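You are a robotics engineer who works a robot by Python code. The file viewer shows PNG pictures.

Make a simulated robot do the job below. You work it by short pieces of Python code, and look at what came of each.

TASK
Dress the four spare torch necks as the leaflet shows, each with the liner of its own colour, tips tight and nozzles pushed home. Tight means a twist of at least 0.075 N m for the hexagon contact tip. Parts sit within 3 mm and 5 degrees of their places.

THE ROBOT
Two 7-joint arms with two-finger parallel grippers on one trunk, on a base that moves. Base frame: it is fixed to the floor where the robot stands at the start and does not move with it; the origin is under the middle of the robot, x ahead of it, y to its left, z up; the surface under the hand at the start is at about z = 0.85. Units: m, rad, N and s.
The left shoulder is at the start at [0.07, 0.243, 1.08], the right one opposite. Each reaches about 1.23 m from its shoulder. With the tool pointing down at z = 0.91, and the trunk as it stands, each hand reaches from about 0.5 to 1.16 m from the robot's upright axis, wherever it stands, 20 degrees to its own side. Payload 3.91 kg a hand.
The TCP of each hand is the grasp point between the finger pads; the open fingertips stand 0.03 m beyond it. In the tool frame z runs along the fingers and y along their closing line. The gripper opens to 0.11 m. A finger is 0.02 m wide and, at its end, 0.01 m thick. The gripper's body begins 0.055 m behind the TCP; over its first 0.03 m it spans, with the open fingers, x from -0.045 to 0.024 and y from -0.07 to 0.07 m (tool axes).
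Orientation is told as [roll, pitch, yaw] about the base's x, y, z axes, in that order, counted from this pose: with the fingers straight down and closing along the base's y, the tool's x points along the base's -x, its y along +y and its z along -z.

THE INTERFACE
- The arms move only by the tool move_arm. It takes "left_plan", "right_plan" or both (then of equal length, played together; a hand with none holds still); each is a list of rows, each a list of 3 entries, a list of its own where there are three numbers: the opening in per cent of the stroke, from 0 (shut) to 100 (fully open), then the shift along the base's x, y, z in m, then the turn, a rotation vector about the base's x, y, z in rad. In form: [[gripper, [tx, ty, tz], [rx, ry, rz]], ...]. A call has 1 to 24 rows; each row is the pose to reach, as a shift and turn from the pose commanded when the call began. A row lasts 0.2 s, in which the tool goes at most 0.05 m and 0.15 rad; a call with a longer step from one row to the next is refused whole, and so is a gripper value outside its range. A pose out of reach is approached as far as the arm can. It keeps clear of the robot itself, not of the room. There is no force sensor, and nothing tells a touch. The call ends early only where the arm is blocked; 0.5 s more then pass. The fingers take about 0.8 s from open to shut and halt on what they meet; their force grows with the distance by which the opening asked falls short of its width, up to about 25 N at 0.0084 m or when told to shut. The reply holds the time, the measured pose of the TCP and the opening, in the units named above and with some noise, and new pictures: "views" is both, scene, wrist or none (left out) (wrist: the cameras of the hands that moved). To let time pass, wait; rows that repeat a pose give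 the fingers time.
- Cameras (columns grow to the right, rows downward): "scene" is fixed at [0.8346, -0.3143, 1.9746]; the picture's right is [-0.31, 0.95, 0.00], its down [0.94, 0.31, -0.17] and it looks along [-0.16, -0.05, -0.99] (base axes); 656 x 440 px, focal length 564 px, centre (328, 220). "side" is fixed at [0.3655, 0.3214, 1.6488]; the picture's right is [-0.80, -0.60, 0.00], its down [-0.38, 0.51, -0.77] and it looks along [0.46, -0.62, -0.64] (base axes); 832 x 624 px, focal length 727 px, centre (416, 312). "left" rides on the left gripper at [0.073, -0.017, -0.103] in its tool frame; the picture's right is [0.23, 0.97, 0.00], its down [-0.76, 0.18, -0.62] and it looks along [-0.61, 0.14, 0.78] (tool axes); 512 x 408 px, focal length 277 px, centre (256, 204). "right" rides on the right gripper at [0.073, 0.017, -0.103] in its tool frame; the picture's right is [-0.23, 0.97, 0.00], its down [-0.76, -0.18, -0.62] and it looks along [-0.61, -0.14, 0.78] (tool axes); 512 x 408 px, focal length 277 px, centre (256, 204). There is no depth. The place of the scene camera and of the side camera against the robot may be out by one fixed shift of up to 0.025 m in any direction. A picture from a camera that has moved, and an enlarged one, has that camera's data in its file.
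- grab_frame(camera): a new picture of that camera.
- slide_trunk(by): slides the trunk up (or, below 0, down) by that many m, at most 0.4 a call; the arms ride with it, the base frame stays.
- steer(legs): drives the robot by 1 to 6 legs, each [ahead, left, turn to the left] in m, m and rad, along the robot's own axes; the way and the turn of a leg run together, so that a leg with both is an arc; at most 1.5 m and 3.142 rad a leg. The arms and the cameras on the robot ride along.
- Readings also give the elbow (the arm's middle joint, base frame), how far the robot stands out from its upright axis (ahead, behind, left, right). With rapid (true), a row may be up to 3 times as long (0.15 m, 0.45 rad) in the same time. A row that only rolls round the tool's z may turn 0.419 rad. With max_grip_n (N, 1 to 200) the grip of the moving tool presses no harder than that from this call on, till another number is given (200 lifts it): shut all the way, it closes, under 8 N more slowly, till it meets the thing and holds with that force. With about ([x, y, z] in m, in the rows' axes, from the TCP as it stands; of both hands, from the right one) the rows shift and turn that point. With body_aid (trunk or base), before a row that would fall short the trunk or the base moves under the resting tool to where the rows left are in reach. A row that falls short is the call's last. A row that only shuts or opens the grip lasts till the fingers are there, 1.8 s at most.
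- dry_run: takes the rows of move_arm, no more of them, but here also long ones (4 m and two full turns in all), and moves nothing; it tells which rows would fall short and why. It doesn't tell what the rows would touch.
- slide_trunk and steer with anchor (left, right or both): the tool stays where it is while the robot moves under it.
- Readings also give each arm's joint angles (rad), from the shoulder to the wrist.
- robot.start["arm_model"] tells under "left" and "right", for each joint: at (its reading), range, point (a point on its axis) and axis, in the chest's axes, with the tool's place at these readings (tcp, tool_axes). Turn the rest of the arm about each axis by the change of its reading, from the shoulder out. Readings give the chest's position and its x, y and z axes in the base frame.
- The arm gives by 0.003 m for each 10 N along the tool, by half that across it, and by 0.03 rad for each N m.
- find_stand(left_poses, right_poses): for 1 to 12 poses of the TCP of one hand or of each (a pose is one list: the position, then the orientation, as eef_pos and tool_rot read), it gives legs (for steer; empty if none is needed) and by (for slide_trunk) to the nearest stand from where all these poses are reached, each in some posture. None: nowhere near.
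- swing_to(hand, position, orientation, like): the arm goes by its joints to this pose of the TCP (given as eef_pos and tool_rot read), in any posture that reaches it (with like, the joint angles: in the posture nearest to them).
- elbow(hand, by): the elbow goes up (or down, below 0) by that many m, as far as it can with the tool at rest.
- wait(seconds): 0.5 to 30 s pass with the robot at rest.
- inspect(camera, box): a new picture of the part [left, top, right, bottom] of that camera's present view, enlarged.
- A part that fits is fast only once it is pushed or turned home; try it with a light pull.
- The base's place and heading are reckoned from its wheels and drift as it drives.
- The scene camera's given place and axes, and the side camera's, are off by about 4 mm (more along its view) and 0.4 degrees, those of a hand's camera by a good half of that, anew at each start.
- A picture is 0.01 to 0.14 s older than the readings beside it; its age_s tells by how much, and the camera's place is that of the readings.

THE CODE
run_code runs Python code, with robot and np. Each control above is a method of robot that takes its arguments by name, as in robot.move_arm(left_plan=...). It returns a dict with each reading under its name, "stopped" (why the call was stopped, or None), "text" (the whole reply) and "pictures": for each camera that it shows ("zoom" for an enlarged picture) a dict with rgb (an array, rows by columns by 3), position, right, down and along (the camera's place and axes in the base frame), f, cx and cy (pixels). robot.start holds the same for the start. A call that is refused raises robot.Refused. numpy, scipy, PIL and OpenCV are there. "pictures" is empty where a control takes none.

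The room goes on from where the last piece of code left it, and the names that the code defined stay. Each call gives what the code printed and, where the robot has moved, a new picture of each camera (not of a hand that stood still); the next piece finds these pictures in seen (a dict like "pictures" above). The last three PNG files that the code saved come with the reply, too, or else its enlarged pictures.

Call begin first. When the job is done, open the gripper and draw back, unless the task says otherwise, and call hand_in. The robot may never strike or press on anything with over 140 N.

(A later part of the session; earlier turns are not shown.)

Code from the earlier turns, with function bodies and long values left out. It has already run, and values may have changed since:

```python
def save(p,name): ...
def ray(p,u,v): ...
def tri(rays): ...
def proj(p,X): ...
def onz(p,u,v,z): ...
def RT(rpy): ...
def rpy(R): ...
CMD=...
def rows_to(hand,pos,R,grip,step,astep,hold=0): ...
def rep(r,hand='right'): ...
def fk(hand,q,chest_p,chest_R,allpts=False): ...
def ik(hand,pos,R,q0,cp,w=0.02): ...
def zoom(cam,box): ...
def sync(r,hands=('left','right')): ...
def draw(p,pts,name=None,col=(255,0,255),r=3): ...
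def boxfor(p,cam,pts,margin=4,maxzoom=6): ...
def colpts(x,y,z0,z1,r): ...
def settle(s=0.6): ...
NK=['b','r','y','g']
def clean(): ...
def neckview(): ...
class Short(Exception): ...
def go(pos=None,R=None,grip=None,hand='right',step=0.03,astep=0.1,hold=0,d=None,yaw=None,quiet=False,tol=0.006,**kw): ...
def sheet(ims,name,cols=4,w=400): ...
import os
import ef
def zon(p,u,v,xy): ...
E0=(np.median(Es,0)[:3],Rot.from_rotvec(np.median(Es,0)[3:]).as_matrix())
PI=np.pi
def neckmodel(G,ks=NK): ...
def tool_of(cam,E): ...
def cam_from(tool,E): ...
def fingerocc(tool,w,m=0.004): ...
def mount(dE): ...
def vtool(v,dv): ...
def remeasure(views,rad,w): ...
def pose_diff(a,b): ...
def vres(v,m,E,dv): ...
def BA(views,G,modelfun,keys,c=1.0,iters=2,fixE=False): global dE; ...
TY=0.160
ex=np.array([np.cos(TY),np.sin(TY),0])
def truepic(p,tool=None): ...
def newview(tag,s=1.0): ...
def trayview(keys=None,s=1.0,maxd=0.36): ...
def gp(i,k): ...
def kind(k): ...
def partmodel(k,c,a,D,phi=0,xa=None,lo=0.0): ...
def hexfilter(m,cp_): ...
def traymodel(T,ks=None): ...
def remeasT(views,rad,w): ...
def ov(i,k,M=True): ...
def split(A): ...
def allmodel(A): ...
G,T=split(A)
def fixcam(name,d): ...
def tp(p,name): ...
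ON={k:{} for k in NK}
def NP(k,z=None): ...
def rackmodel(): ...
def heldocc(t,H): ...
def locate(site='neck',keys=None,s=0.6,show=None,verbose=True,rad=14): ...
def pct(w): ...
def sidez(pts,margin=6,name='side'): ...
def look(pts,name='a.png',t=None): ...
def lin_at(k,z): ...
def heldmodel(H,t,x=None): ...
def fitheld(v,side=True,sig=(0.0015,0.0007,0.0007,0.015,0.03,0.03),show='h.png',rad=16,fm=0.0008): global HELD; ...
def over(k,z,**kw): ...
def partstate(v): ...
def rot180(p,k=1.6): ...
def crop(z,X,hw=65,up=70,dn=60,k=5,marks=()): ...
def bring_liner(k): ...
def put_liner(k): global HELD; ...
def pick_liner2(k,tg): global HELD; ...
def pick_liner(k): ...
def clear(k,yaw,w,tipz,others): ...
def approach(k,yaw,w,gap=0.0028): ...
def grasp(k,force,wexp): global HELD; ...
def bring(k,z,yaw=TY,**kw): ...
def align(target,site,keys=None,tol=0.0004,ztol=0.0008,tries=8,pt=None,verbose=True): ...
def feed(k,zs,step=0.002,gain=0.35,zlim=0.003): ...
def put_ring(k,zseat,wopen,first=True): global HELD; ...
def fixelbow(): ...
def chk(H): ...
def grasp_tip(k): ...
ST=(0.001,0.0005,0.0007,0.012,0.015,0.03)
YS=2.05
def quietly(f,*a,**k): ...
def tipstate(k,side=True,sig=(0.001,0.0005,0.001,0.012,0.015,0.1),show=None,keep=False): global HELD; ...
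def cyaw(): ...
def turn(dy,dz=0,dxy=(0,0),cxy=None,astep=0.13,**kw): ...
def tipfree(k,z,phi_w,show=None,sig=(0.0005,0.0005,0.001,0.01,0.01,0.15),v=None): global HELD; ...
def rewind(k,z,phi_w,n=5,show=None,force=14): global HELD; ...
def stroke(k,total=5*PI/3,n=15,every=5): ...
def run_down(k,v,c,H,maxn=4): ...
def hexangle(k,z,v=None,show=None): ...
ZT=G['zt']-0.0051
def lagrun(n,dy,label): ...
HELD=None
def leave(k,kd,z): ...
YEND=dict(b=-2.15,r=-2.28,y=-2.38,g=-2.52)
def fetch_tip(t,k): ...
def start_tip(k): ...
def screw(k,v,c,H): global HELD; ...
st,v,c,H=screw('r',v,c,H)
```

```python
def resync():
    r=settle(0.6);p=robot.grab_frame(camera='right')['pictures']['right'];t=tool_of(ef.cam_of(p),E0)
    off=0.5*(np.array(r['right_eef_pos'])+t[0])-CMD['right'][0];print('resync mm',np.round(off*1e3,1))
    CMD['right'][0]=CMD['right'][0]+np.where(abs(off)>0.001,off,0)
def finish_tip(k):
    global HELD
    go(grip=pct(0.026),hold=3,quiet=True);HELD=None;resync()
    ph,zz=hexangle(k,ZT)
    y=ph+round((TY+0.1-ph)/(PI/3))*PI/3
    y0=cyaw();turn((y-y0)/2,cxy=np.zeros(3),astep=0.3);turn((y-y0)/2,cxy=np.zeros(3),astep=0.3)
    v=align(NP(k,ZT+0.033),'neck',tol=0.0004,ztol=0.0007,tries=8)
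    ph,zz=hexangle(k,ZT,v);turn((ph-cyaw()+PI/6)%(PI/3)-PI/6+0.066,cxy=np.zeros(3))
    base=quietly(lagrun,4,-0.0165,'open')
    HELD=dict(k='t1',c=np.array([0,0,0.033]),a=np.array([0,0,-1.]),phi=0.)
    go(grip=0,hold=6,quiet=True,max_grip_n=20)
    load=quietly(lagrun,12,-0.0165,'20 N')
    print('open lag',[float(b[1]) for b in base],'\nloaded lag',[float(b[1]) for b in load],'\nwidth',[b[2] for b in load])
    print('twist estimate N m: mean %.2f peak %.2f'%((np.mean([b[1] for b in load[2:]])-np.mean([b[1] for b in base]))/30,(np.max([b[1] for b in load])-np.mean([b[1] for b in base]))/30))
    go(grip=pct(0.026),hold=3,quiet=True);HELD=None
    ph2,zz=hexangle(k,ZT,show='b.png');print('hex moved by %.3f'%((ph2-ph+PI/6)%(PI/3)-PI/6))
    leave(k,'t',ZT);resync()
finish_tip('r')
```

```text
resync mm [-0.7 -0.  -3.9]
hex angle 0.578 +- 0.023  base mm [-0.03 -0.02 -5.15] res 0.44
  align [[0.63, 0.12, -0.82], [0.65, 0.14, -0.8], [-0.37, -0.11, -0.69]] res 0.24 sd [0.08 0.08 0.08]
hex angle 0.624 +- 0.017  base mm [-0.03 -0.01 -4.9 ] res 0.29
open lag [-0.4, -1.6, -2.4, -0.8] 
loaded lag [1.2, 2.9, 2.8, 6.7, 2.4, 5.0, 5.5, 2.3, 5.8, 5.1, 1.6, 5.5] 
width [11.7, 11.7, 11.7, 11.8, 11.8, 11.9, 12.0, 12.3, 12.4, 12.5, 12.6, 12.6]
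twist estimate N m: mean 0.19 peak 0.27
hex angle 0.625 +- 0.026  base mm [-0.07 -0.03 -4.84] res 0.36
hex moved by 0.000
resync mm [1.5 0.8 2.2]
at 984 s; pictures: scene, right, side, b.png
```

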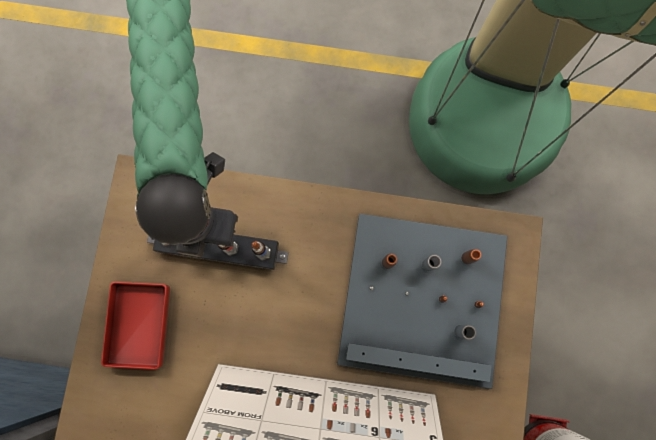

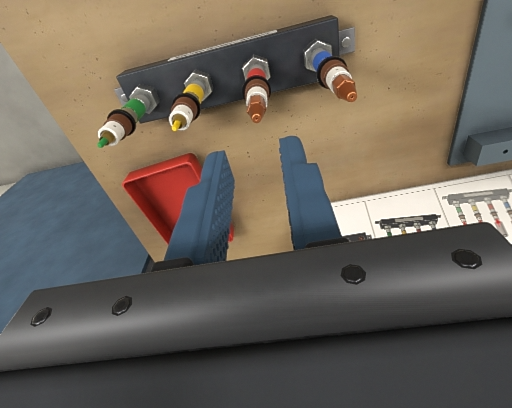

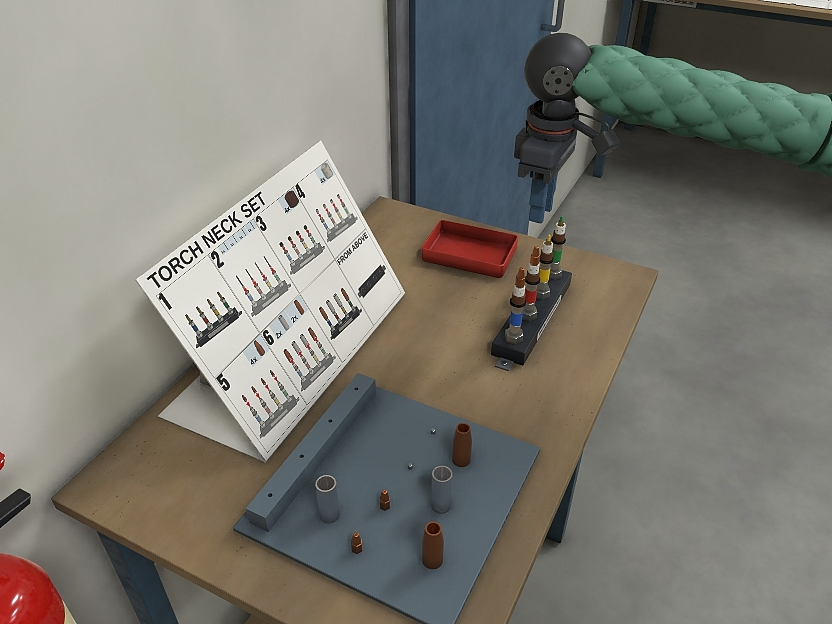

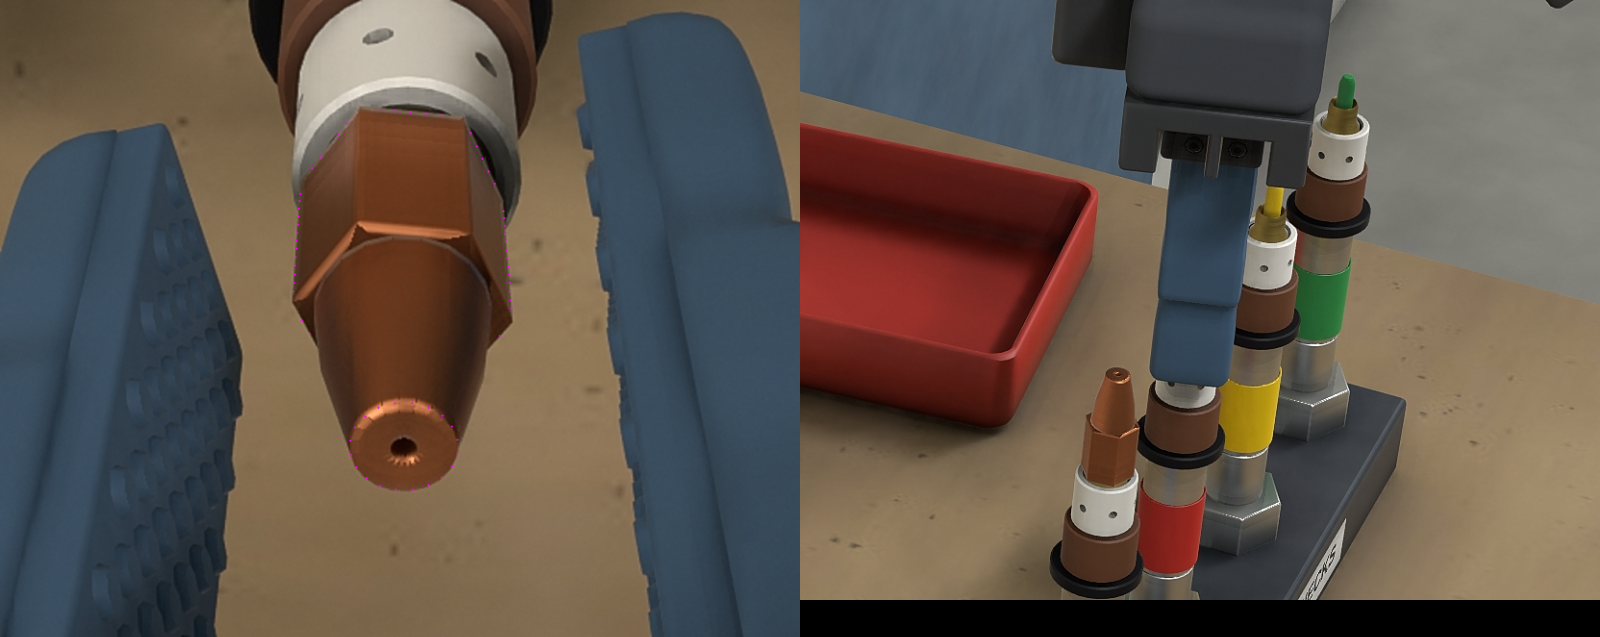

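```python
def rewind(k,z,phi_w,n=5,show=None,force=14):
    global HELD
    go(grip=pct(0.024),hold=3,quiet=True);HELD=None;quietly(resync)
    y=cyaw();dphi=(phi_w-y+PI/6)%(PI/3)-PI/6
    go(d=[0,0,z+0.0332-CMD['right'][0][2]],quiet=True)
    for _ in range(2): turn((n*PI/3+dphi)/2,cxy=np.zeros(3),astep=0.35)
    v=align(NP(k,z+0.033),'neck',tol=0.0005,ztol=0.001,tries=6)
    v,z2,pw,H=tipfree(k,z,phi_w,show=show,v=v)
    if abs(H['phi'])>0.06: turn(H['phi'],cxy=np.zeros(3));H['phi']=0.
    go(grip=0,hold=6,quiet=True,max_grip_n=force);HELD=H;HELD['c'][1]=0;HELD['phi']=0.
    return tipstate(k,keep=False)
fetch_tip('t3','y');v,c,H=start_tip('y')
```

```text
loc [ 0.7278 -0.1162  0.9731] -cmd [-0.94  0.02 -1.87 -3.74  0.83 -0.13] -read [-0.05 -0.03  0.29] sd [0.05 0.05 0.05] res 0.33 n 665 w 0.0264
loc [ 0.728  -0.1153  0.8936] -cmd [-1.23  0.92 -1.83 -3.27  1.26 -0.01] -read [ 0.31 -1.1   0.43] sd [0.02 0.03 0.05] res 0.49 n 377 w 0.0264
  align [[0.15, 0.05, -0.02]] res 0.60 sd [0.03 0.03 0.07]
t 997.5 right pos [0.728, -0.1162, 0.8909] err mm [-1.7  0.6 -1.6] rot [-0.005, -0.004, 0.158] w 0.0117 q [1.141, 0.682, -1.344, 1.868, 1.227, -1.613, 0.979]
loc [ 0.7719 -0.6015  1.0473] -cmd [-0.43  0.69 -0.37 -0.52 -3.28 -0.32] -read [-0.25  1.15 -0.42] sd [0.1  0.1  0.09] res 0.23 n 710 w 0.0117
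held t3 c [-0.59 -0.03 33.07] a [ 0.0069 -0.0021 -1.    ] phi 0.001 dx [-0.68 -0.01  0.09  1.03 -7.71  0.76] sd [ 0.31  0.11  0.52  4.68  5.04 26.03] res 0.31 [59, 0]
loc [ 0.7712 -0.6016  1.0468] -cmd [-1.07  0.63 -0.8  -2.26  3.09 -0.59] -read [ 0.3  -0.04  0.35] sd [0.13 0.08 0.31] res 0.39 n 218 w 0.0117
held t3 c [-0.74 -0.12 33.37] a [ 0.0056 -0.0005 -1.    ] phi -0.006 dx [-0.17 -0.07  0.3   1.53  1.38 -7.22] sd [ 0.06  0.06  0.08  3.83  3.59 22.97] res 0.29 [60, 97]
  align [[-0.89, 0.12, -0.57], [-0.83, 0.05, -0.35], [-0.05, 0.18, -0.27]] res 0.46 sd [0.13 0.08 0.35]
  align [[-1.0, 1.11, -0.32], [-0.05, 0.42, -0.67]] res 0.44 sd [0.12 0.08 0.33]
yaw 2.047 (cmd 2.050) tip-axis [0.05 0.08 1.23] tilt [0.004 0.008] in hand [-0.46 -0.03 33.47] phi -0.005 tool-cmd [-1.2  1.2 -1.2 -0.3  3.8 -3.1] w 0.0117 q7 -1.696
yaw 2.046 (cmd 2.050) tip-axis [-0.12 -0.16  0.14] tilt [0.004 0.008] in hand [-0.42 -0.01 33.4 ] phi -0.001 tool-cmd [-1.4  1.1 -1.3 -0.6  3.5 -3.6] w 0.0117 q7 -1.696
yaw 2.047 (cmd 2.050) tip-axis [ 0.   -0.18 -1.1 ] tilt [-0.002  0.009] in hand [-0.37 -0.04 33.57] phi -0.001 tool-cmd [-1.4  1.  -1.4  0.5  1.7 -2.7] w 0.0117 q7 -1.696
yaw 2.047 (cmd 2.050) tip-axis [ 0.01 -0.19 -1.1 ] tilt [-0.003  0.009] in hand [-0.37 -0.05 33.57] phi -0.000 tool-cmd [-1.4  0.9 -0.4  0.5  1.6 -2.8] w 0.0117 q7 -1.696
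at 1021 s; pictures: scene, right, side, a.png
```

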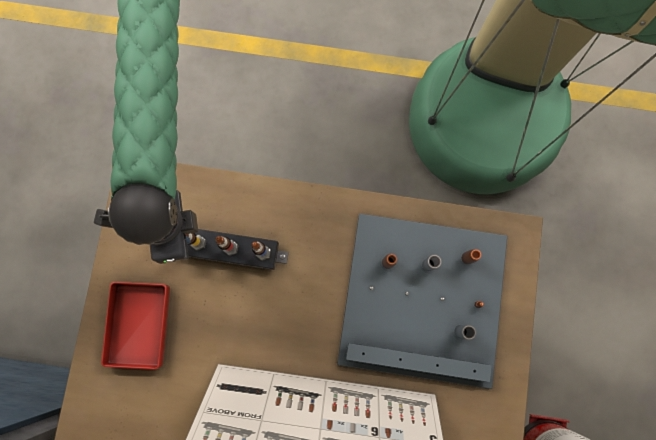

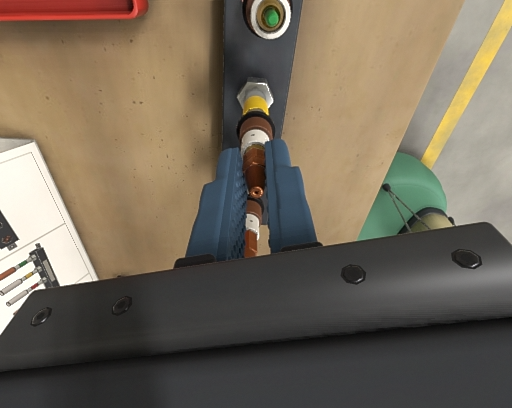

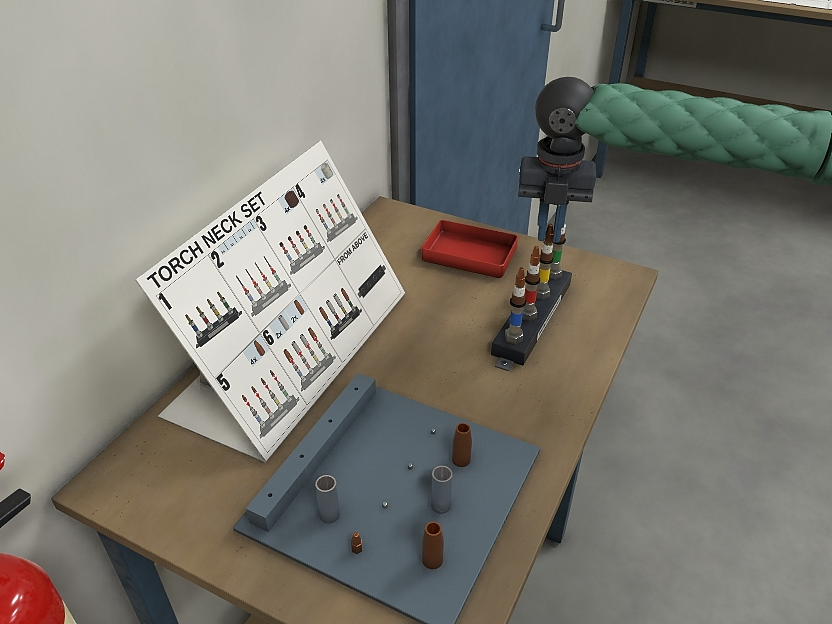

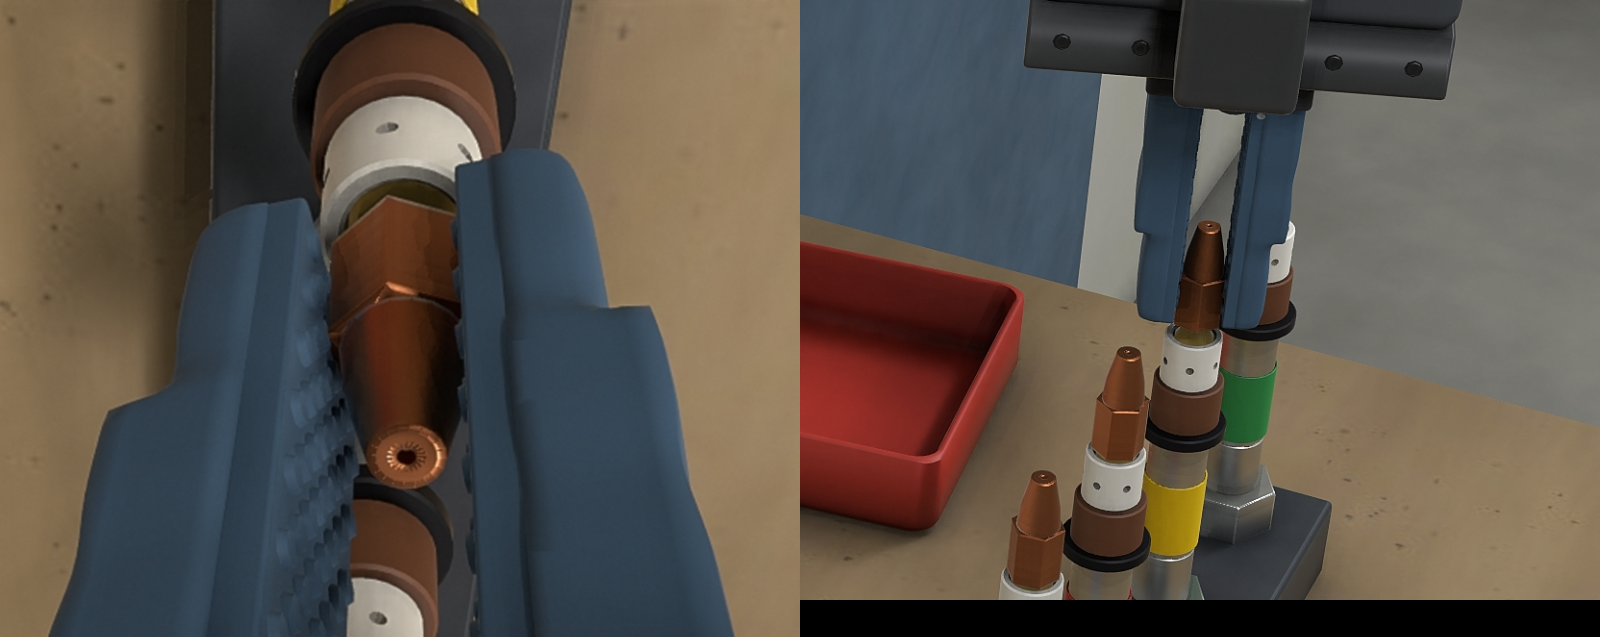

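```python
st,v,c,H=screw('y',v,c,H)
assert st=='tight' and abs(c[2]-ZT)<0.0006
finish_tip('y')
```

```text
yaw 0.571 (cmd 0.573) tip-axis [-0.24 -0.11 -1.02] tilt [0.006 0.001] in hand [-0.26 -0.01 33.2 ] phi 0.003 tool-cmd [-1.5  1.1  0.3  2.4  5.8 -2.7] w 0.0117 q7 -0.222
yaw -0.906 (cmd -0.903) tip-axis [-0.09  0.13 -1.73] tilt [-0.003 -0.001] in hand [ 0.1   0.13 32.52] phi -0.000 tool-cmd [-1.4  0.9 -0.8  1.7  1.6 -3.1] w 0.0117 q7 1.258
yaw -2.384 (cmd -2.380) tip-axis [ 0.21  0.13 -1.7 ] tilt [-0.006 -0.004] in hand [-0.12 -0.01 33.06] phi 0.011 tool-cmd [-1.3  1.2  0.1  0.1  1.5 -4.4] w 0.0117 q7 2.737
widths [0.0117, 0.0117, 0.0117, 0.0117, 0.0117, 0.0117, 0.0117, 0.0117, 0.0117, 0.0117, 0.0118, 0.0117]
== free
  align [[-0.27, -0.18, -0.47]] res 0.36 sd [0.09 0.08 0.12]
free tip: base-axis [ 0.06 -0.04 -1.96] tilt [-0.008  0.005] hex vs hand 0.011 tool-axis [-0.27 -0.18 30.83] yaw 2.858
yaw 2.858 (cmd 2.862) tip-axis [ 0.06 -0.03 -2.11] tilt [-0.01   0.004] in hand [ 0.43 -0.06 32.94] phi -0.000 tool-cmd [-0.4  1.  -0.7  2.5  0.7 -4.4] w 0.0118 q7 -2.503
yaw 1.112 (cmd 1.117) tip-axis [ 0.03 -0.03 -2.55] tilt [0.009 0.008] in hand [ 0.35 -0.05 33.  ] phi 0.007 tool-cmd [-0.2  1.1 -0.7  1.5  5.1 -4.6] w 0.0118 q7 -0.759
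yaw -0.632 (cmd -0.629) tip-axis [-0.05  0.15 -2.56] tilt [ 0.006 -0.005] in hand [ 0.68 -0.02 32.66] phi 0.004 tool-cmd [ 0.   1.  -0.7  2.5  3.8 -3.6] w 0.0118 q7 0.983
yaw -2.377 (cmd -2.374) tip-axis [ 0.08  0.09 -2.99] tilt [-0.008 -0.006] in hand [ 0.72 -0.03 32.81] phi 0.007 tool-cmd [-0.3  0.8 -0.6  3.7  6.5 -3.6] w 0.0118 q7 2.728
widths [0.0118, 0.0118, 0.0118, 0.0118, 0.0118, 0.0118, 0.0118, 0.0118, 0.0118, 0.0118, 0.0118, 0.0119, 0.0118, 0.0118, 0.0118]
== free
  align [[0.6, -0.46, -0.42], [0.56, -0.48, -0.46], [0.12, 0.22, -0.49]] res 0.36 sd [0.09 0.08 0.11]
free tip: base-axis [ 0.1  -0.08 -2.94] tilt [-0.008  0.004] hex vs hand 0.011 tool-axis [ 0.12  0.22 29.52] yaw 2.860
yaw 2.860 (cmd 2.866) tip-axis [ 0.08 -0.03 -3.11] tilt [-0.01   0.004] in hand [ 0.15 -0.07 32.55] phi -0.000 tool-cmd [-1.1  0.8 -1.2  0.9  1.4 -5.3] w 0.0122 q7 -2.506
yaw 1.117 (cmd 1.120) tip-axis [ 0.05 -0.05 -3.6 ] tilt [0.006 0.007] in hand [ 0.11 -0.05 32.6 ] phi 0.008 tool-cmd [-1.2  0.8 -1.3  3.6 -1.5 -3.4] w 0.0122 q7 -0.763
yaw -0.627 (cmd -0.625) tip-axis [-0.11  0.2  -3.5 ] tilt [ 0.004 -0.004] in hand [ 0.26 -0.02 32.28] phi 0.009 tool-cmd [-1.1  1.1 -1.2 -0.1 -1.6 -2.3] w 0.0122 q7 0.979
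yaw -2.370 (cmd -2.370) tip-axis [ 0.1   0.11 -4.  ] tilt [-0.008 -0.007] in hand [ 0.2  -0.06 32.42] phi 0.010 tool-cmd [-1.1  0.9 -1.2  1.2 -1.   0.7] w 0.0122 q7 2.723
widths [0.0122, 0.0122, 0.0122, 0.0122, 0.0122, 0.0122, 0.0122, 0.0122, 0.0122, 0.0122, 0.0122, 0.0122, 0.0122, 0.0122, 0.0122]
== free
  align [[-0.22, 0.06, 0.1]] res 0.35 sd [0.09 0.08 0.11]
free tip: base-axis [ 0.12 -0.07 -3.97] tilt [-0.007  0.005] hex vs hand 0.000 tool-axis [-0.22  0.06 29.1 ] yaw 2.876
yaw 2.877 (cmd 2.877) tip-axis [ 0.09 -0.03 -4.13] tilt [-0.01   0.003] in hand [ 0.03 -0.07 33.12] phi -0.002 tool-cmd [-1.   0.9 -0.2  0.8  0.7 -0.1] w 0.012 q7 -2.522
yaw 1.129 (cmd 1.131) tip-axis [ 0.06 -0.01 -4.6 ] tilt [0.005 0.009] in hand [-0.04 -0.1  33.26] phi -0.000 tool-cmd [-1.2  0.9 -0.2  2.  -1.3 -2.2] w 0.012 q7 -0.777
yaw -0.618 (cmd -0.614) tip-axis [-0.33  0.49 -4.82] tilt [ 0.01  -0.013] in hand [ 0.62  0.08 33.04] phi -0.028 tool-cmd [-0.8  1.  -0.3  4.1  5.9 -3.7] w 0.012 q7 0.965
widths [0.012, 0.012, 0.012, 0.012, 0.012, 0.012, 0.012, 0.012, 0.012, 0.012, 0.0121, 0.0126]
yaw -1.306 (cmd -1.312) tip-axis [-0.02  0.16 -4.8 ] tilt [ 0.002 -0.006] in hand [ 0.31 -0.02 32.86] phi 0.073 tool-cmd [-0.9  0.8 -0.3  1.8  2.4  6. ] w 0.0125 q7 1.656
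== tight
resync mm [ 0.2  0.4 -0.3]
hex angle 0.872 +- 0.015  base mm [ 0.03  0.06 -4.85] res 0.35
  align [[0.13, -0.3, 0.36]] res 0.26 sd [0.09 0.09 0.09]
hex angle 0.891 +- 0.013  base mm [-0.06  0.02 -4.99] res 0.30
open lag [-1.7, -3.0, -4.1, -2.5] 
loaded lag [1.4, 3.1, 2.6, 6.3, 2.7, 2.1, 7.0, 2.0, 3.8, 0.3, 4.4, -1.4] 
width [11.8, 11.8, 11.8, 11.8, 11.9, 12.0, 12.1, 12.1, 12.2, 12.6, 12.6, 12.3]
twist estimate N m: mean 0.19 peak 0.33
hex angle 0.894 +- 0.023  base mm [-0.06  0.03 -4.89] res 0.39
hex moved by 0.003
resync mm [-1.5  0.   0.4]
at 1131 s; pictures: scene, right, side, a.png, b.png
```

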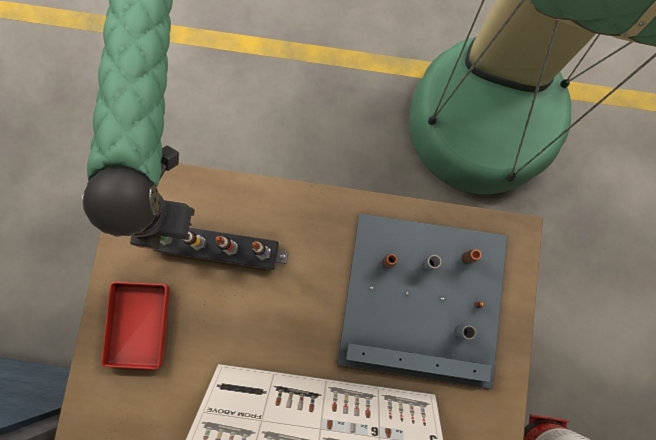

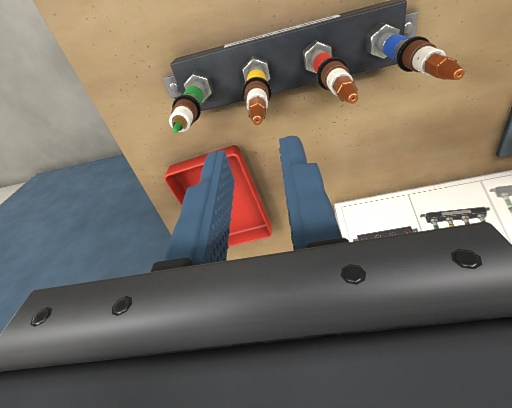

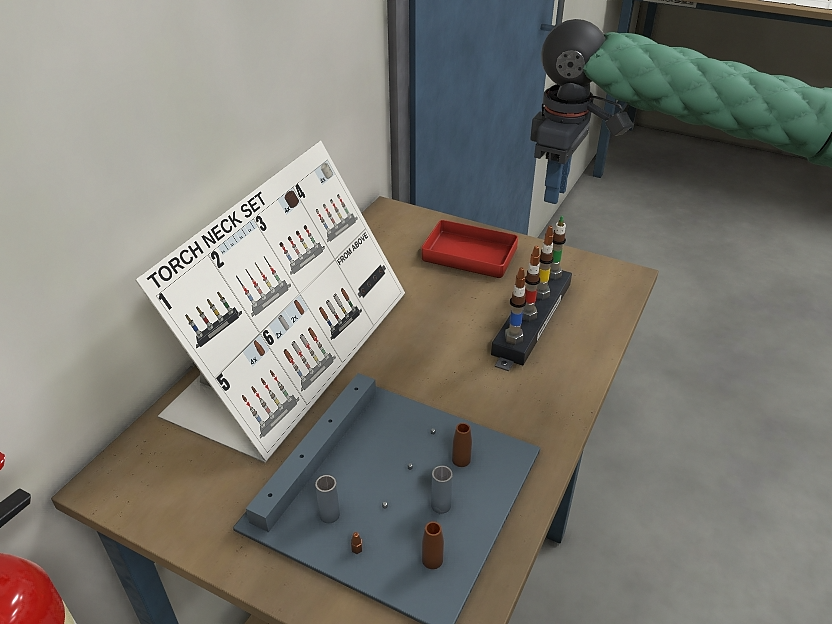

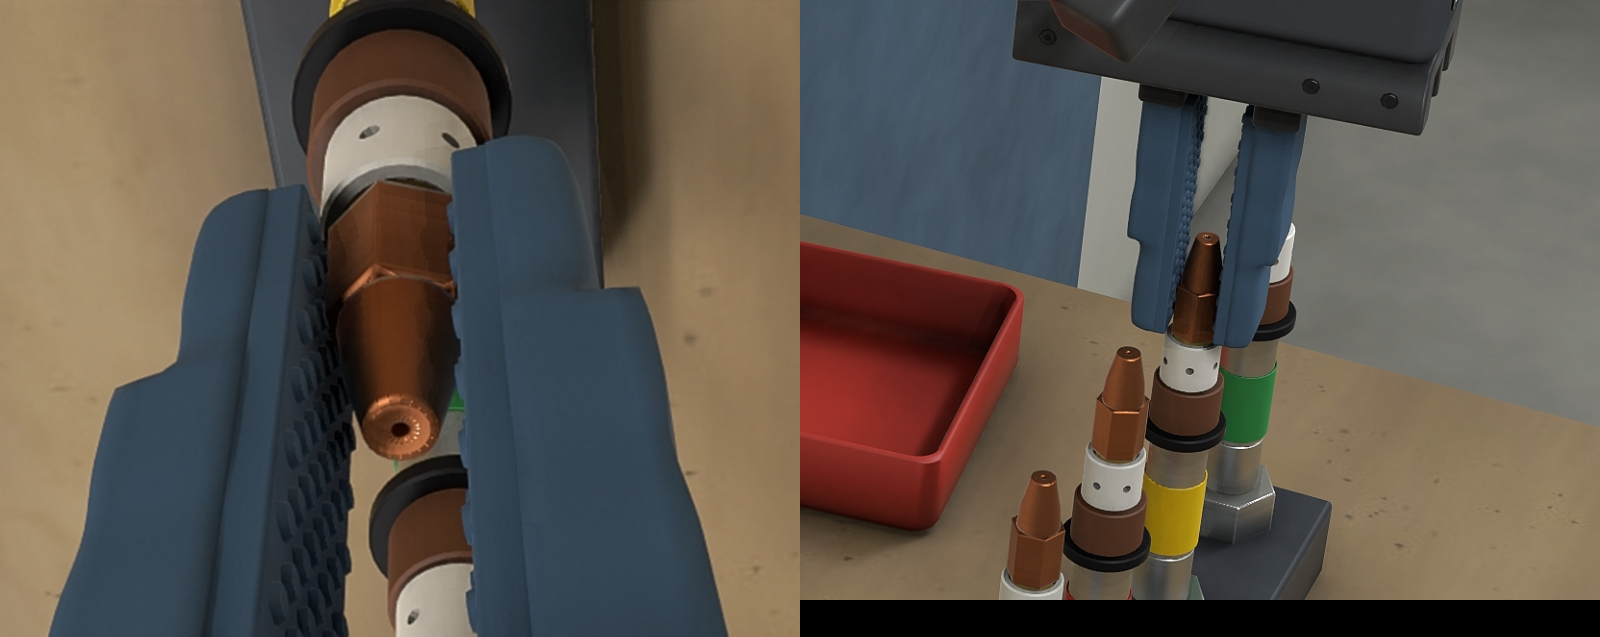

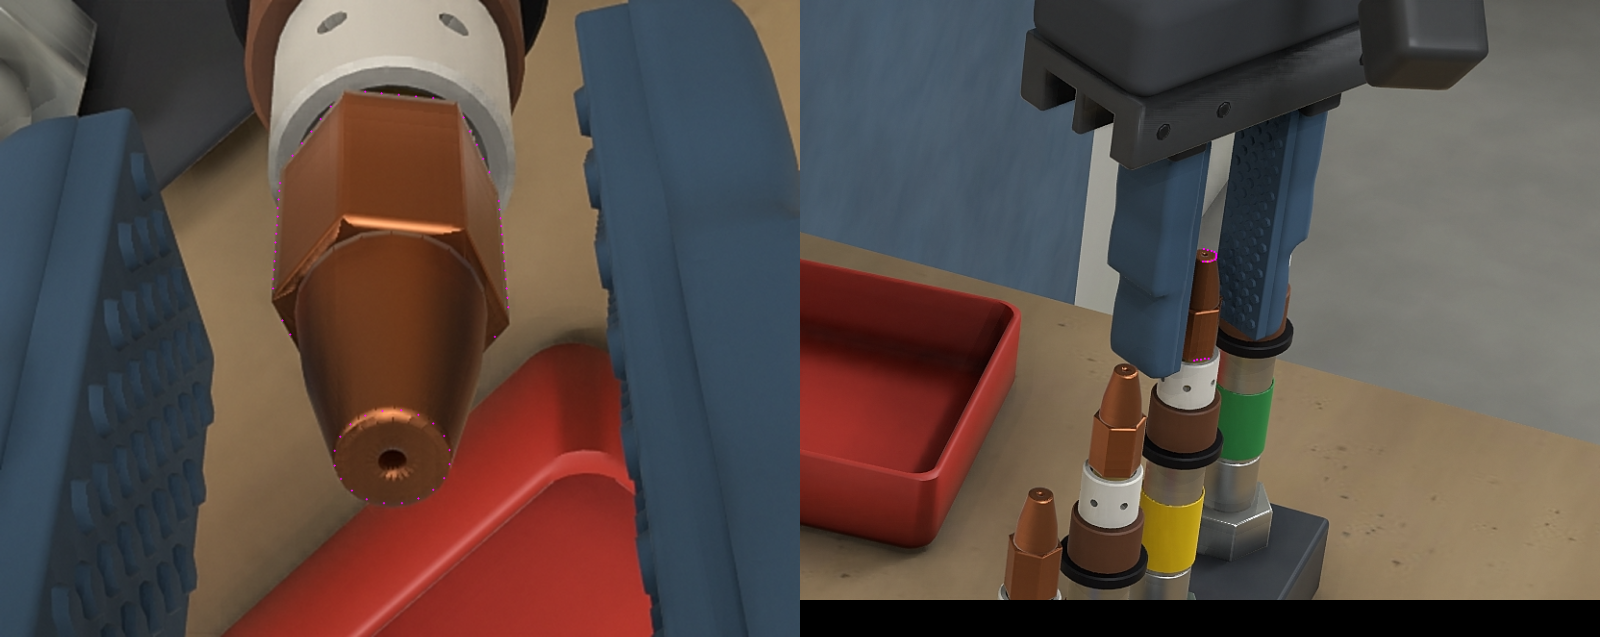

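```python
fetch_tip('t4','g');v,c,H=start_tip('g')
```

```text
loc [ 0.7188 -0.0471  0.9735] -cmd [ 1.24  0.24 -1.54  1.63  5.32 -3.57] -read [0.04 0.34 0.04] sd [0.11 0.1  0.08] res 0.36 n 412 w 0.0266
loc [ 0.7188 -0.0459  0.895 ] -cmd [ 1.88  1.48 -0.4   1.51  4.79 -3.59] -read [ 0.35  0.05 -0.03] sd [0.07 0.05 0.13] res 0.37 n 147 w 0.0266
  align [[0.96, 0.29, 0.08], [0.16, -0.8, -0.56], [-0.36, -0.04, -0.59]] res 0.34 sd [0.05 0.04 0.1 ]
t 1146.2 right pos [0.7155, -0.0467, 0.8911] err mm [-0.1  1.4 -0.8] rot [0.001, 0.002, 0.158] w 0.012 q [1.157, 0.579, -1.368, 1.854, 1.225, -1.63, 1.07]
loc [ 0.7835 -0.6652  1.046 ] -cmd [ 0.92  0.13 -1.09  2.08  1.52 -2.71] -read [-0.16  0.21 -0.06] sd [0.12 0.09 0.14] res 0.25 n 572 w 0.0120
held t4 c [-1.19 -0.09 32.58] a [ 0.0071  0.0012 -1.    ] phi 0.002 dx [-0.65 -0.1   0.17 -0.72 -3.06  2.37] sd [ 0.29  0.09  0.5   3.09  5.01 21.84] res 0.36 [92, 0]
loc [ 0.7833 -0.6642  1.0465] -cmd [ 0.78  1.18 -0.52  0.5   4.03 -9.33] -read [-0.23  0.23  0.16] sd [0.17 0.24 0.53] res 0.29 n 163 w 0.0120
held t4 c [-1.19 -0.09 32.72] a [ 0.0035  0.0012 -1.    ] phi 0.006 dx [-0.05 -0.01  0.15  0.03  3.65  3.74] sd [ 0.07  0.05  0.08  3.13  3.63 19.18] res 0.33 [93, 97]
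  align [[-0.06, 0.57, 0.09]] res 0.33 sd [0.18 0.25 0.56]
  align [[0.24, 0.93, -0.16], [0.22, 0.56, -0.5], [0.12, 0.1, 0.52]] res 0.29 sd [0.17 0.25 0.56]
yaw 2.049 (cmd 2.050) tip-axis [ 0.21 -0.03  2.27] tilt [0.001 0.007] in hand [-1.01 -0.08 32.95] phi -0.009 tool-cmd [ 0.5  1.4  0.2  1.   4.3 -1. ] w 0.012 q7 -1.824
yaw 2.049 (cmd 2.050) tip-axis [ 0.1  -0.57  0.99] tilt [0.001 0.008] in hand [-1.09 -0.11 33.12] phi -0.016 tool-cmd [ 0.5  0.8  0.1  2.1  4.2 -1.2] w 0.012 q7 -1.824
yaw 2.049 (cmd 2.050) tip-axis [ 0.1  -0.59  0.99] tilt [0.001 0.008] in hand [-1.08 -0.11 33.12] phi -0.018 tool-cmd [ 0.5  0.6  1.1  2.1  4.2 -1.3] w 0.012 q7 -1.824
yaw 2.050 (cmd 2.050) tip-axis [ 0.04 -0.09 -1.02] tilt [-0.004  0.012] in hand [-1.05 -0.11 33.37] phi -0.004 tool-cmd [ 0.5  1.   0.3  1.5  4.6 -0.5] w 0.0122 q7 -1.824
yaw 2.050 (cmd 2.050) tip-axis [ 0.05 -0.1  -1.04] tilt [-0.004  0.012] in hand [-1.04 -0.1  33.34] phi -0.006 tool-cmd [ 0.5  1.   1.2  1.9  4.4 -0.4] w 0.0121 q7 -1.824
at 1171 s; pictures: scene, right, side, a.png
```

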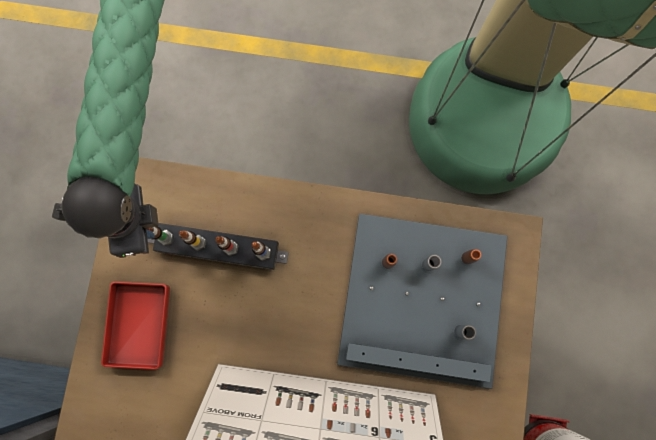

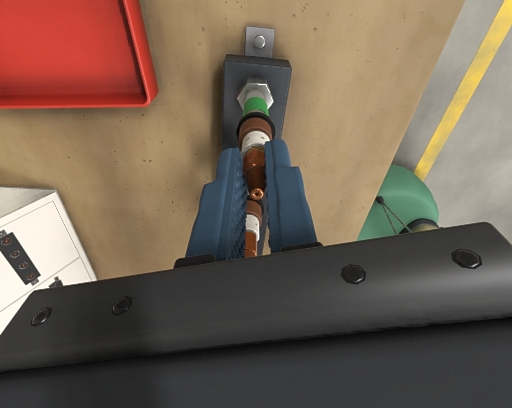

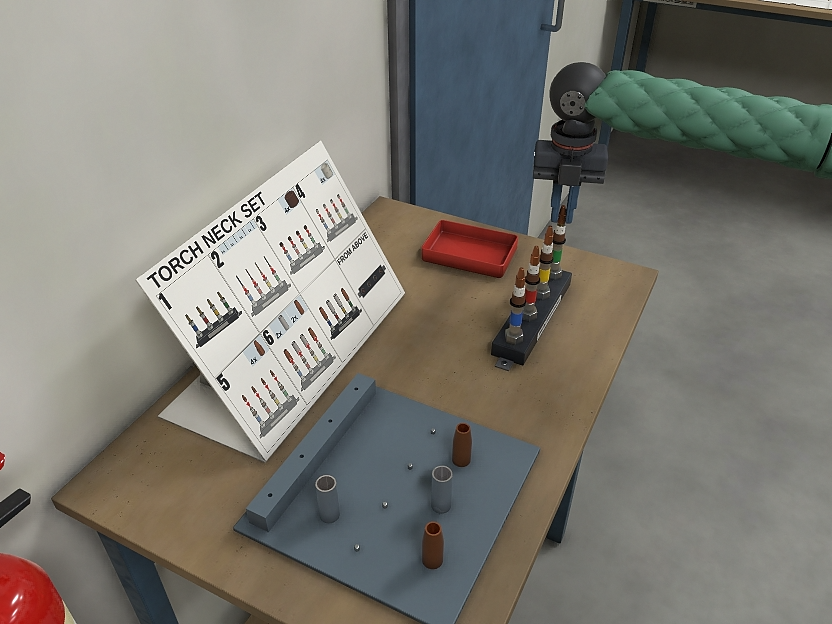

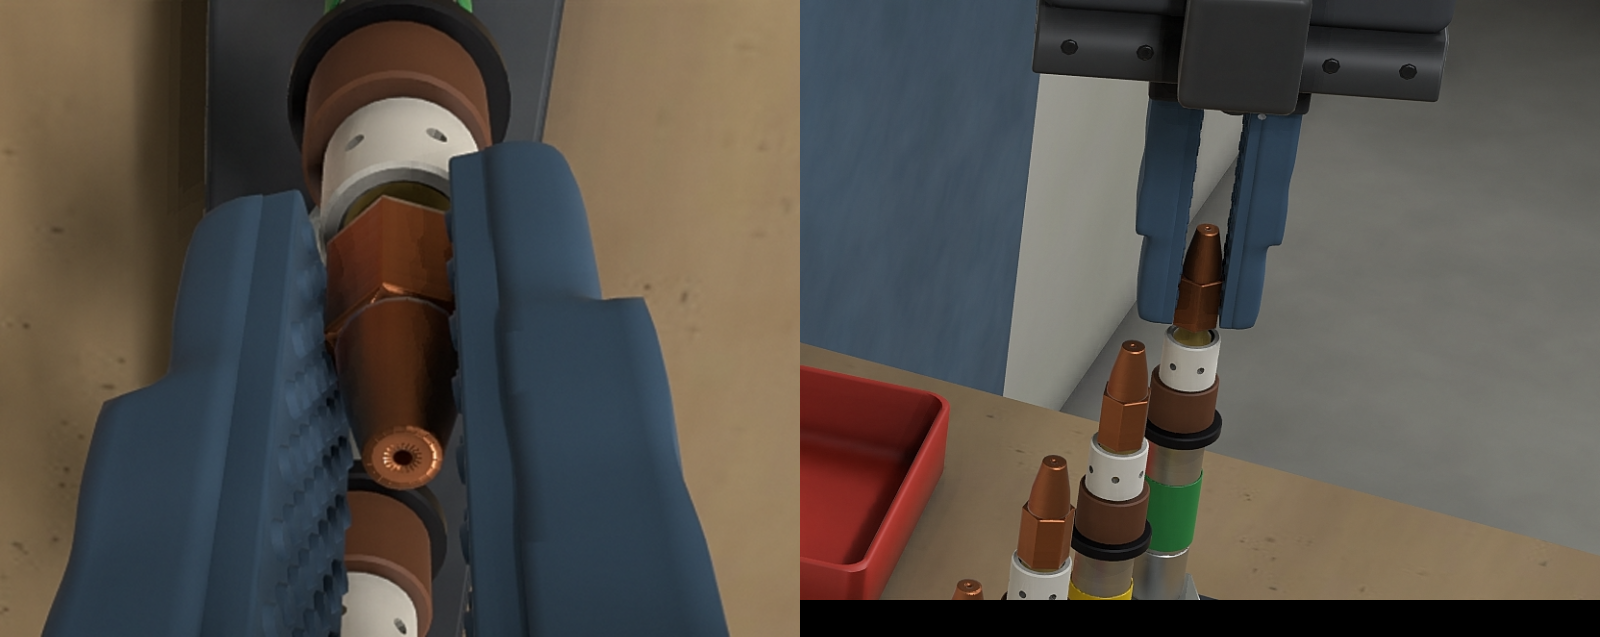

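```python
st,v,c,H=screw('g',v,c,H);os.remove('a.png')
assert st=='tight' and abs(c[2]-ZT)<0.0007
finish_tip('g')
```

```text
yaw 0.523 (cmd 0.527) tip-axis [-0.28 -0.07 -0.99] tilt [0.006 0.   ] in hand [-0.8   0.   32.64] phi 0.004 tool-cmd [ 0.1  1.2  1.6  2.7  3.3 -3.6] w 0.0121 q7 -0.298
yaw -1.002 (cmd -0.997) tip-axis [-0.02 -0.07 -1.92] tilt [ 0.001 -0.008] in hand [-0.84 -0.04 32.9 ] phi 0.010 tool-cmd [ 0.4  1.2  1.2  3.5  2.6 -5.6] w 0.0121 q7 1.227
yaw -2.522 (cmd -2.520) tip-axis [ 0.13  0.06 -1.89] tilt [-0.009 -0.005] in hand [-0.61 -0.   32.58] phi 0.014 tool-cmd [ 0.2  1.2  1.2  3.8 -1.8 -1.8] w 0.0121 q7 2.747
widths [0.0121, 0.0121, 0.0121, 0.0121, 0.0121, 0.0121, 0.0121, 0.0121, 0.0121, 0.0121, 0.0121, 0.0121]
== free
  align [[0.83, -0.93, -0.14], [0.45, -0.4, -0.36], [0.45, -0.39, -0.32], [0.14, 0.16, -0.49]] res 0.31 sd [0.14 0.09 0.22]
free tip: base-axis [ 0.12 -0.   -2.06] tilt [-0.007  0.007] hex vs hand 0.012 tool-axis [ 0.14  0.16 30.62] yaw 2.722
yaw 2.722 (cmd 2.728) tip-axis [ 0.07  0.   -2.01] tilt [-0.01   0.007] in hand [ 0.07 -0.05 33.2 ] phi 0.003 tool-cmd [ 0.4  0.1 -0.1 -1.5  0.8 -6.3] w 0.012 q7 -2.494
yaw 0.980 (cmd 0.983) tip-axis [-0.1  -0.04 -2.27] tilt [0.009 0.007] in hand [ 0.13 -0.03 33.06] phi 0.005 tool-cmd [ 0.4  0.2 -0.2 -1.6  4.7 -2.9] w 0.012 q7 -0.752
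yaw -0.763 (cmd -0.762) tip-axis [-0.01  0.04 -2.73] tilt [ 0.007 -0.01 ] in hand [ 0.07 -0.05 33.31] phi 0.004 tool-cmd [ 0.5  0.1 -0.   2.6  3.1 -0.6] w 0.012 q7 0.988
yaw -2.513 (cmd -2.508) tip-axis [ 0.17  0.08 -2.9 ] tilt [-0.009 -0.005] in hand [ 0.22 -0.04 33.01] phi 0.009 tool-cmd [ 0.3 -0.  -0.2  3.8 -1.9 -5.2] w 0.012 q7 2.737
widths [0.012, 0.012, 0.012, 0.012, 0.012, 0.012, 0.012, 0.012, 0.012, 0.012, 0.012, 0.012, 0.012, 0.012, 0.012]
== free
  align [[0.03, -0.1, 0.45]] res 0.25 sd [0.14 0.09 0.21]
free tip: base-axis [ 0.08 -0.07 -3.1 ] tilt [-0.007  0.005] hex vs hand 0.008 tool-axis [ 0.03 -0.1  30.55] yaw 2.724
yaw 2.724 (cmd 2.732) tip-axis [ 0.06  0.02 -3.18] tilt [-0.01   0.007] in hand [ 0.55 -0.06 33.54] phi 0.004 tool-cmd [-0.1  0.3  0.1  0.4  1.6 -7.8] w 0.0121 q7 -2.496
yaw 0.982 (cmd 0.987) tip-axis [-0.06 -0.07 -3.34] tilt [0.008 0.007] in hand [ 0.65 -0.06 33.33] phi 0.006 tool-cmd [ 0.2  0.4  0.   2.1  3.4 -4.2] w 0.0121 q7 -0.756
yaw -0.763 (cmd -0.759) tip-axis [ 0.03  0.03 -3.81] tilt [ 0.002 -0.004] in hand [ 0.48 -0.07 33.74] phi 0.009 tool-cmd [ 0.3  0.4  0.3 -3.7  3.2 -4.3] w 0.0121 q7 0.99
yaw -2.514 (cmd -2.504) tip-axis [ 0.06  0.06 -4.12] tilt [-0.01  -0.005] in hand [ 0.6  -0.05 33.47] phi 0.013 tool-cmd [  0.1   0.3   0.1  -3.2   4.3 -10.5] w 0.0121 q7 2.74
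widths [0.0121, 0.0121, 0.0121, 0.0121, 0.0121, 0.0122, 0.0121, 0.0121, 0.0121, 0.0121, 0.0121, 0.0121, 0.0121, 0.0121, 0.0122]
== free
  align [[-0.57, 0.17, 0.26], [-0.6, 0.16, 0.35], [0.28, 0.07, 0.24]] res 0.26 sd [0.14 0.09 0.22]
free tip: base-axis [ 0.07 -0.03 -4.16] tilt [-0.008  0.006] hex vs hand 0.010 tool-axis [ 0.28  0.07 29.12] yaw 2.733
yaw 2.732 (cmd 2.734) tip-axis [ 0.07 -0.03 -4.16] tilt [-0.009  0.006] in hand [-0.84 -0.05 32.82] phi 0.006 tool-cmd [ 0.8  0.2 -0.4  2.5  4.8 -1.9] w 0.0117 q7 -2.506
yaw 0.983 (cmd 0.989) tip-axis [ 0.06 -0.02 -4.68] tilt [0.01  0.008] in hand [-0.92 -0.06 32.92] phi 0.002 tool-cmd [ 0.3  0.2 -0.5 -1.9  2.7 -6.1] w 0.0117 q7 -0.757
yaw -0.761 (cmd -0.756) tip-axis [ 0.01  0.16 -4.83] tilt [ 0.006 -0.005] in hand [-0.65 -0.07 32.66] phi 0.013 tool-cmd [ 0.5  0.6 -0.6  2.3  4.2 -4.3] w 0.0117 q7 0.986
widths [0.0117, 0.0117, 0.0117, 0.0117, 0.0117, 0.0117, 0.0117, 0.0117, 0.0117, 0.0117, 0.0118, 0.0133]
yaw -1.460 (cmd -1.455) tip-axis [ 0.1   0.7  -4.89] tilt [ 0.    -0.021] in hand [-0.38  0.13 33.15] phi 0.088 tool-cmd [ 0.4  0.9  0.   0.7  0.6 -5.1] w 0.0132 q7 1.684
== tight
resync mm [0.3 0.4 0.3]
hex angle 1.004 +- 0.017  base mm [ 0.05  0.05 -4.91] res 0.33
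  align [[0.59, -0.11, 0.53], [0.16, 0.4, 0.42], [0.16, 0.43, 0.41], [-0.23, 0.98, 0.22], [-0.25, 0.99, 0.23], [0.84, -0.01, 0.17], [-0.41, 0.24, -0.07]] res 0.24 sd [0.1  0.09 0.12]
hex angle 1.020 +- 0.015  base mm [ 0.    0.04 -4.94] res 0.28
open lag [-2.6, -3.5, -0.8, -2.2] 
loaded lag [0.3, -0.5, 2.4, 5.2, 0.3, 4.0, 1.6, 5.4, 1.1, 1.8, -2.1, 2.1] 
width [12.0, 12.0, 12.0, 12.1, 12.1, 12.2, 12.3, 12.1, 12.2, 12.8, 12.9, 12.9]
twist estimate N m: mean 0.15 peak 0.26
hex angle 0.382 +- 0.023  base mm [ 0.05  0.05 -4.69] res 0.75
hex moved by 0.409
resync mm [0.8 0.1 1.1]
at 1291 s; pictures: scene, right, side, b.png
```

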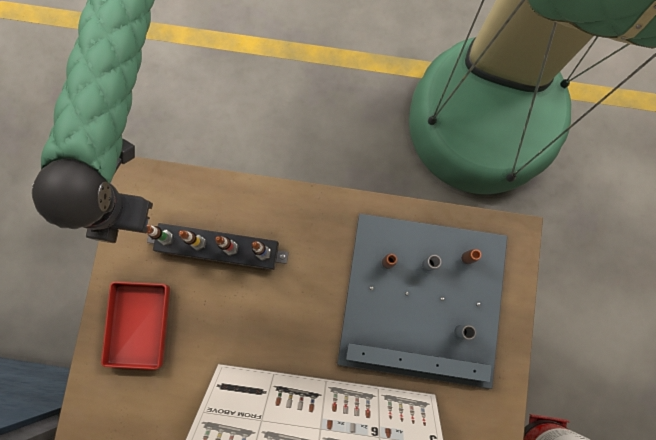

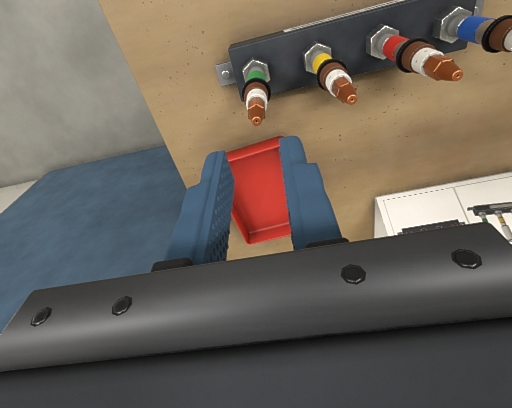

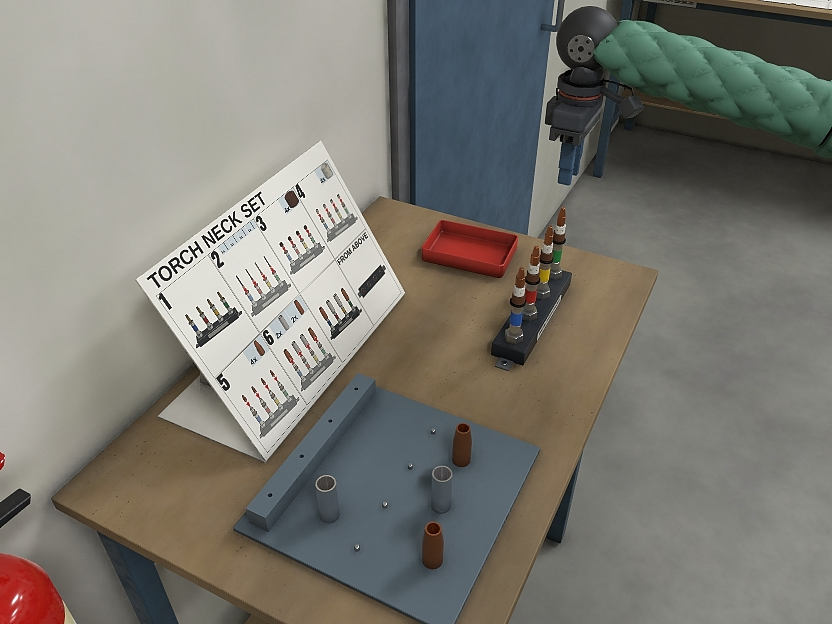

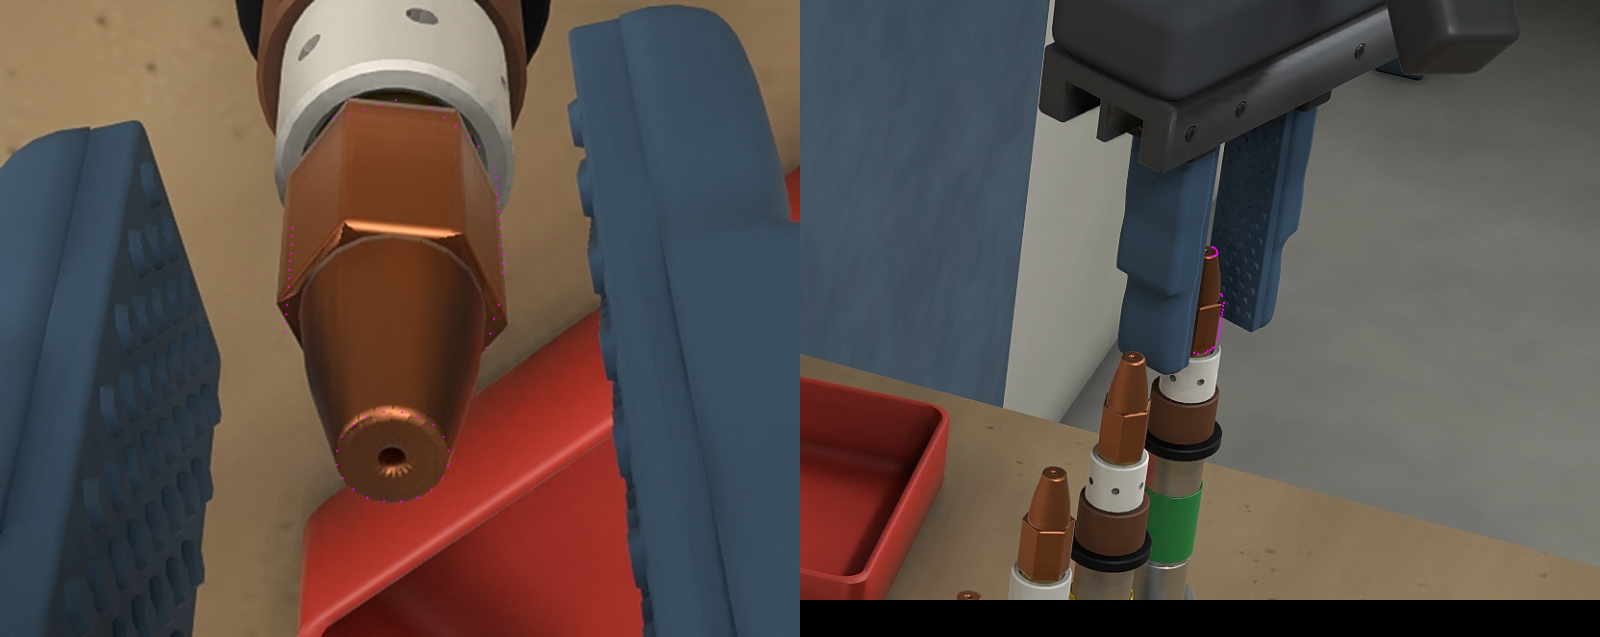

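```python
for k in ('g','y','r','b'):
    go(NP(k,1.06)-0.02*ex,grip=pct(0.05),quiet=True);print(k,end=' ');hexangle(k,ZT,show='g.png' if k=='g' else None)
go([0.70,-0.36,1.10],quiet=True)
z=sidez([X for k in NK for X in colpts(*NP(k)[:2],0.94,1.02,0.014)]);save(z,'a.png');clean()
```

```text
g hex angle 1.003 +- 0.015  base mm [-0.02  0.04 -4.79] res 0.24
y hex angle 1.025 +- 0.024  base mm [-0.    0.07 -4.77] res 0.38
r hex angle 0.591 +- 0.024  base mm [ 0.02  0.06 -5.06] res 0.29
b hex angle 0.257 +- 0.016  base mm [ 0.04  0.08 -5.16] res 0.37
at 1300 s; pictures: scene, right, side, g.png, a.png
```

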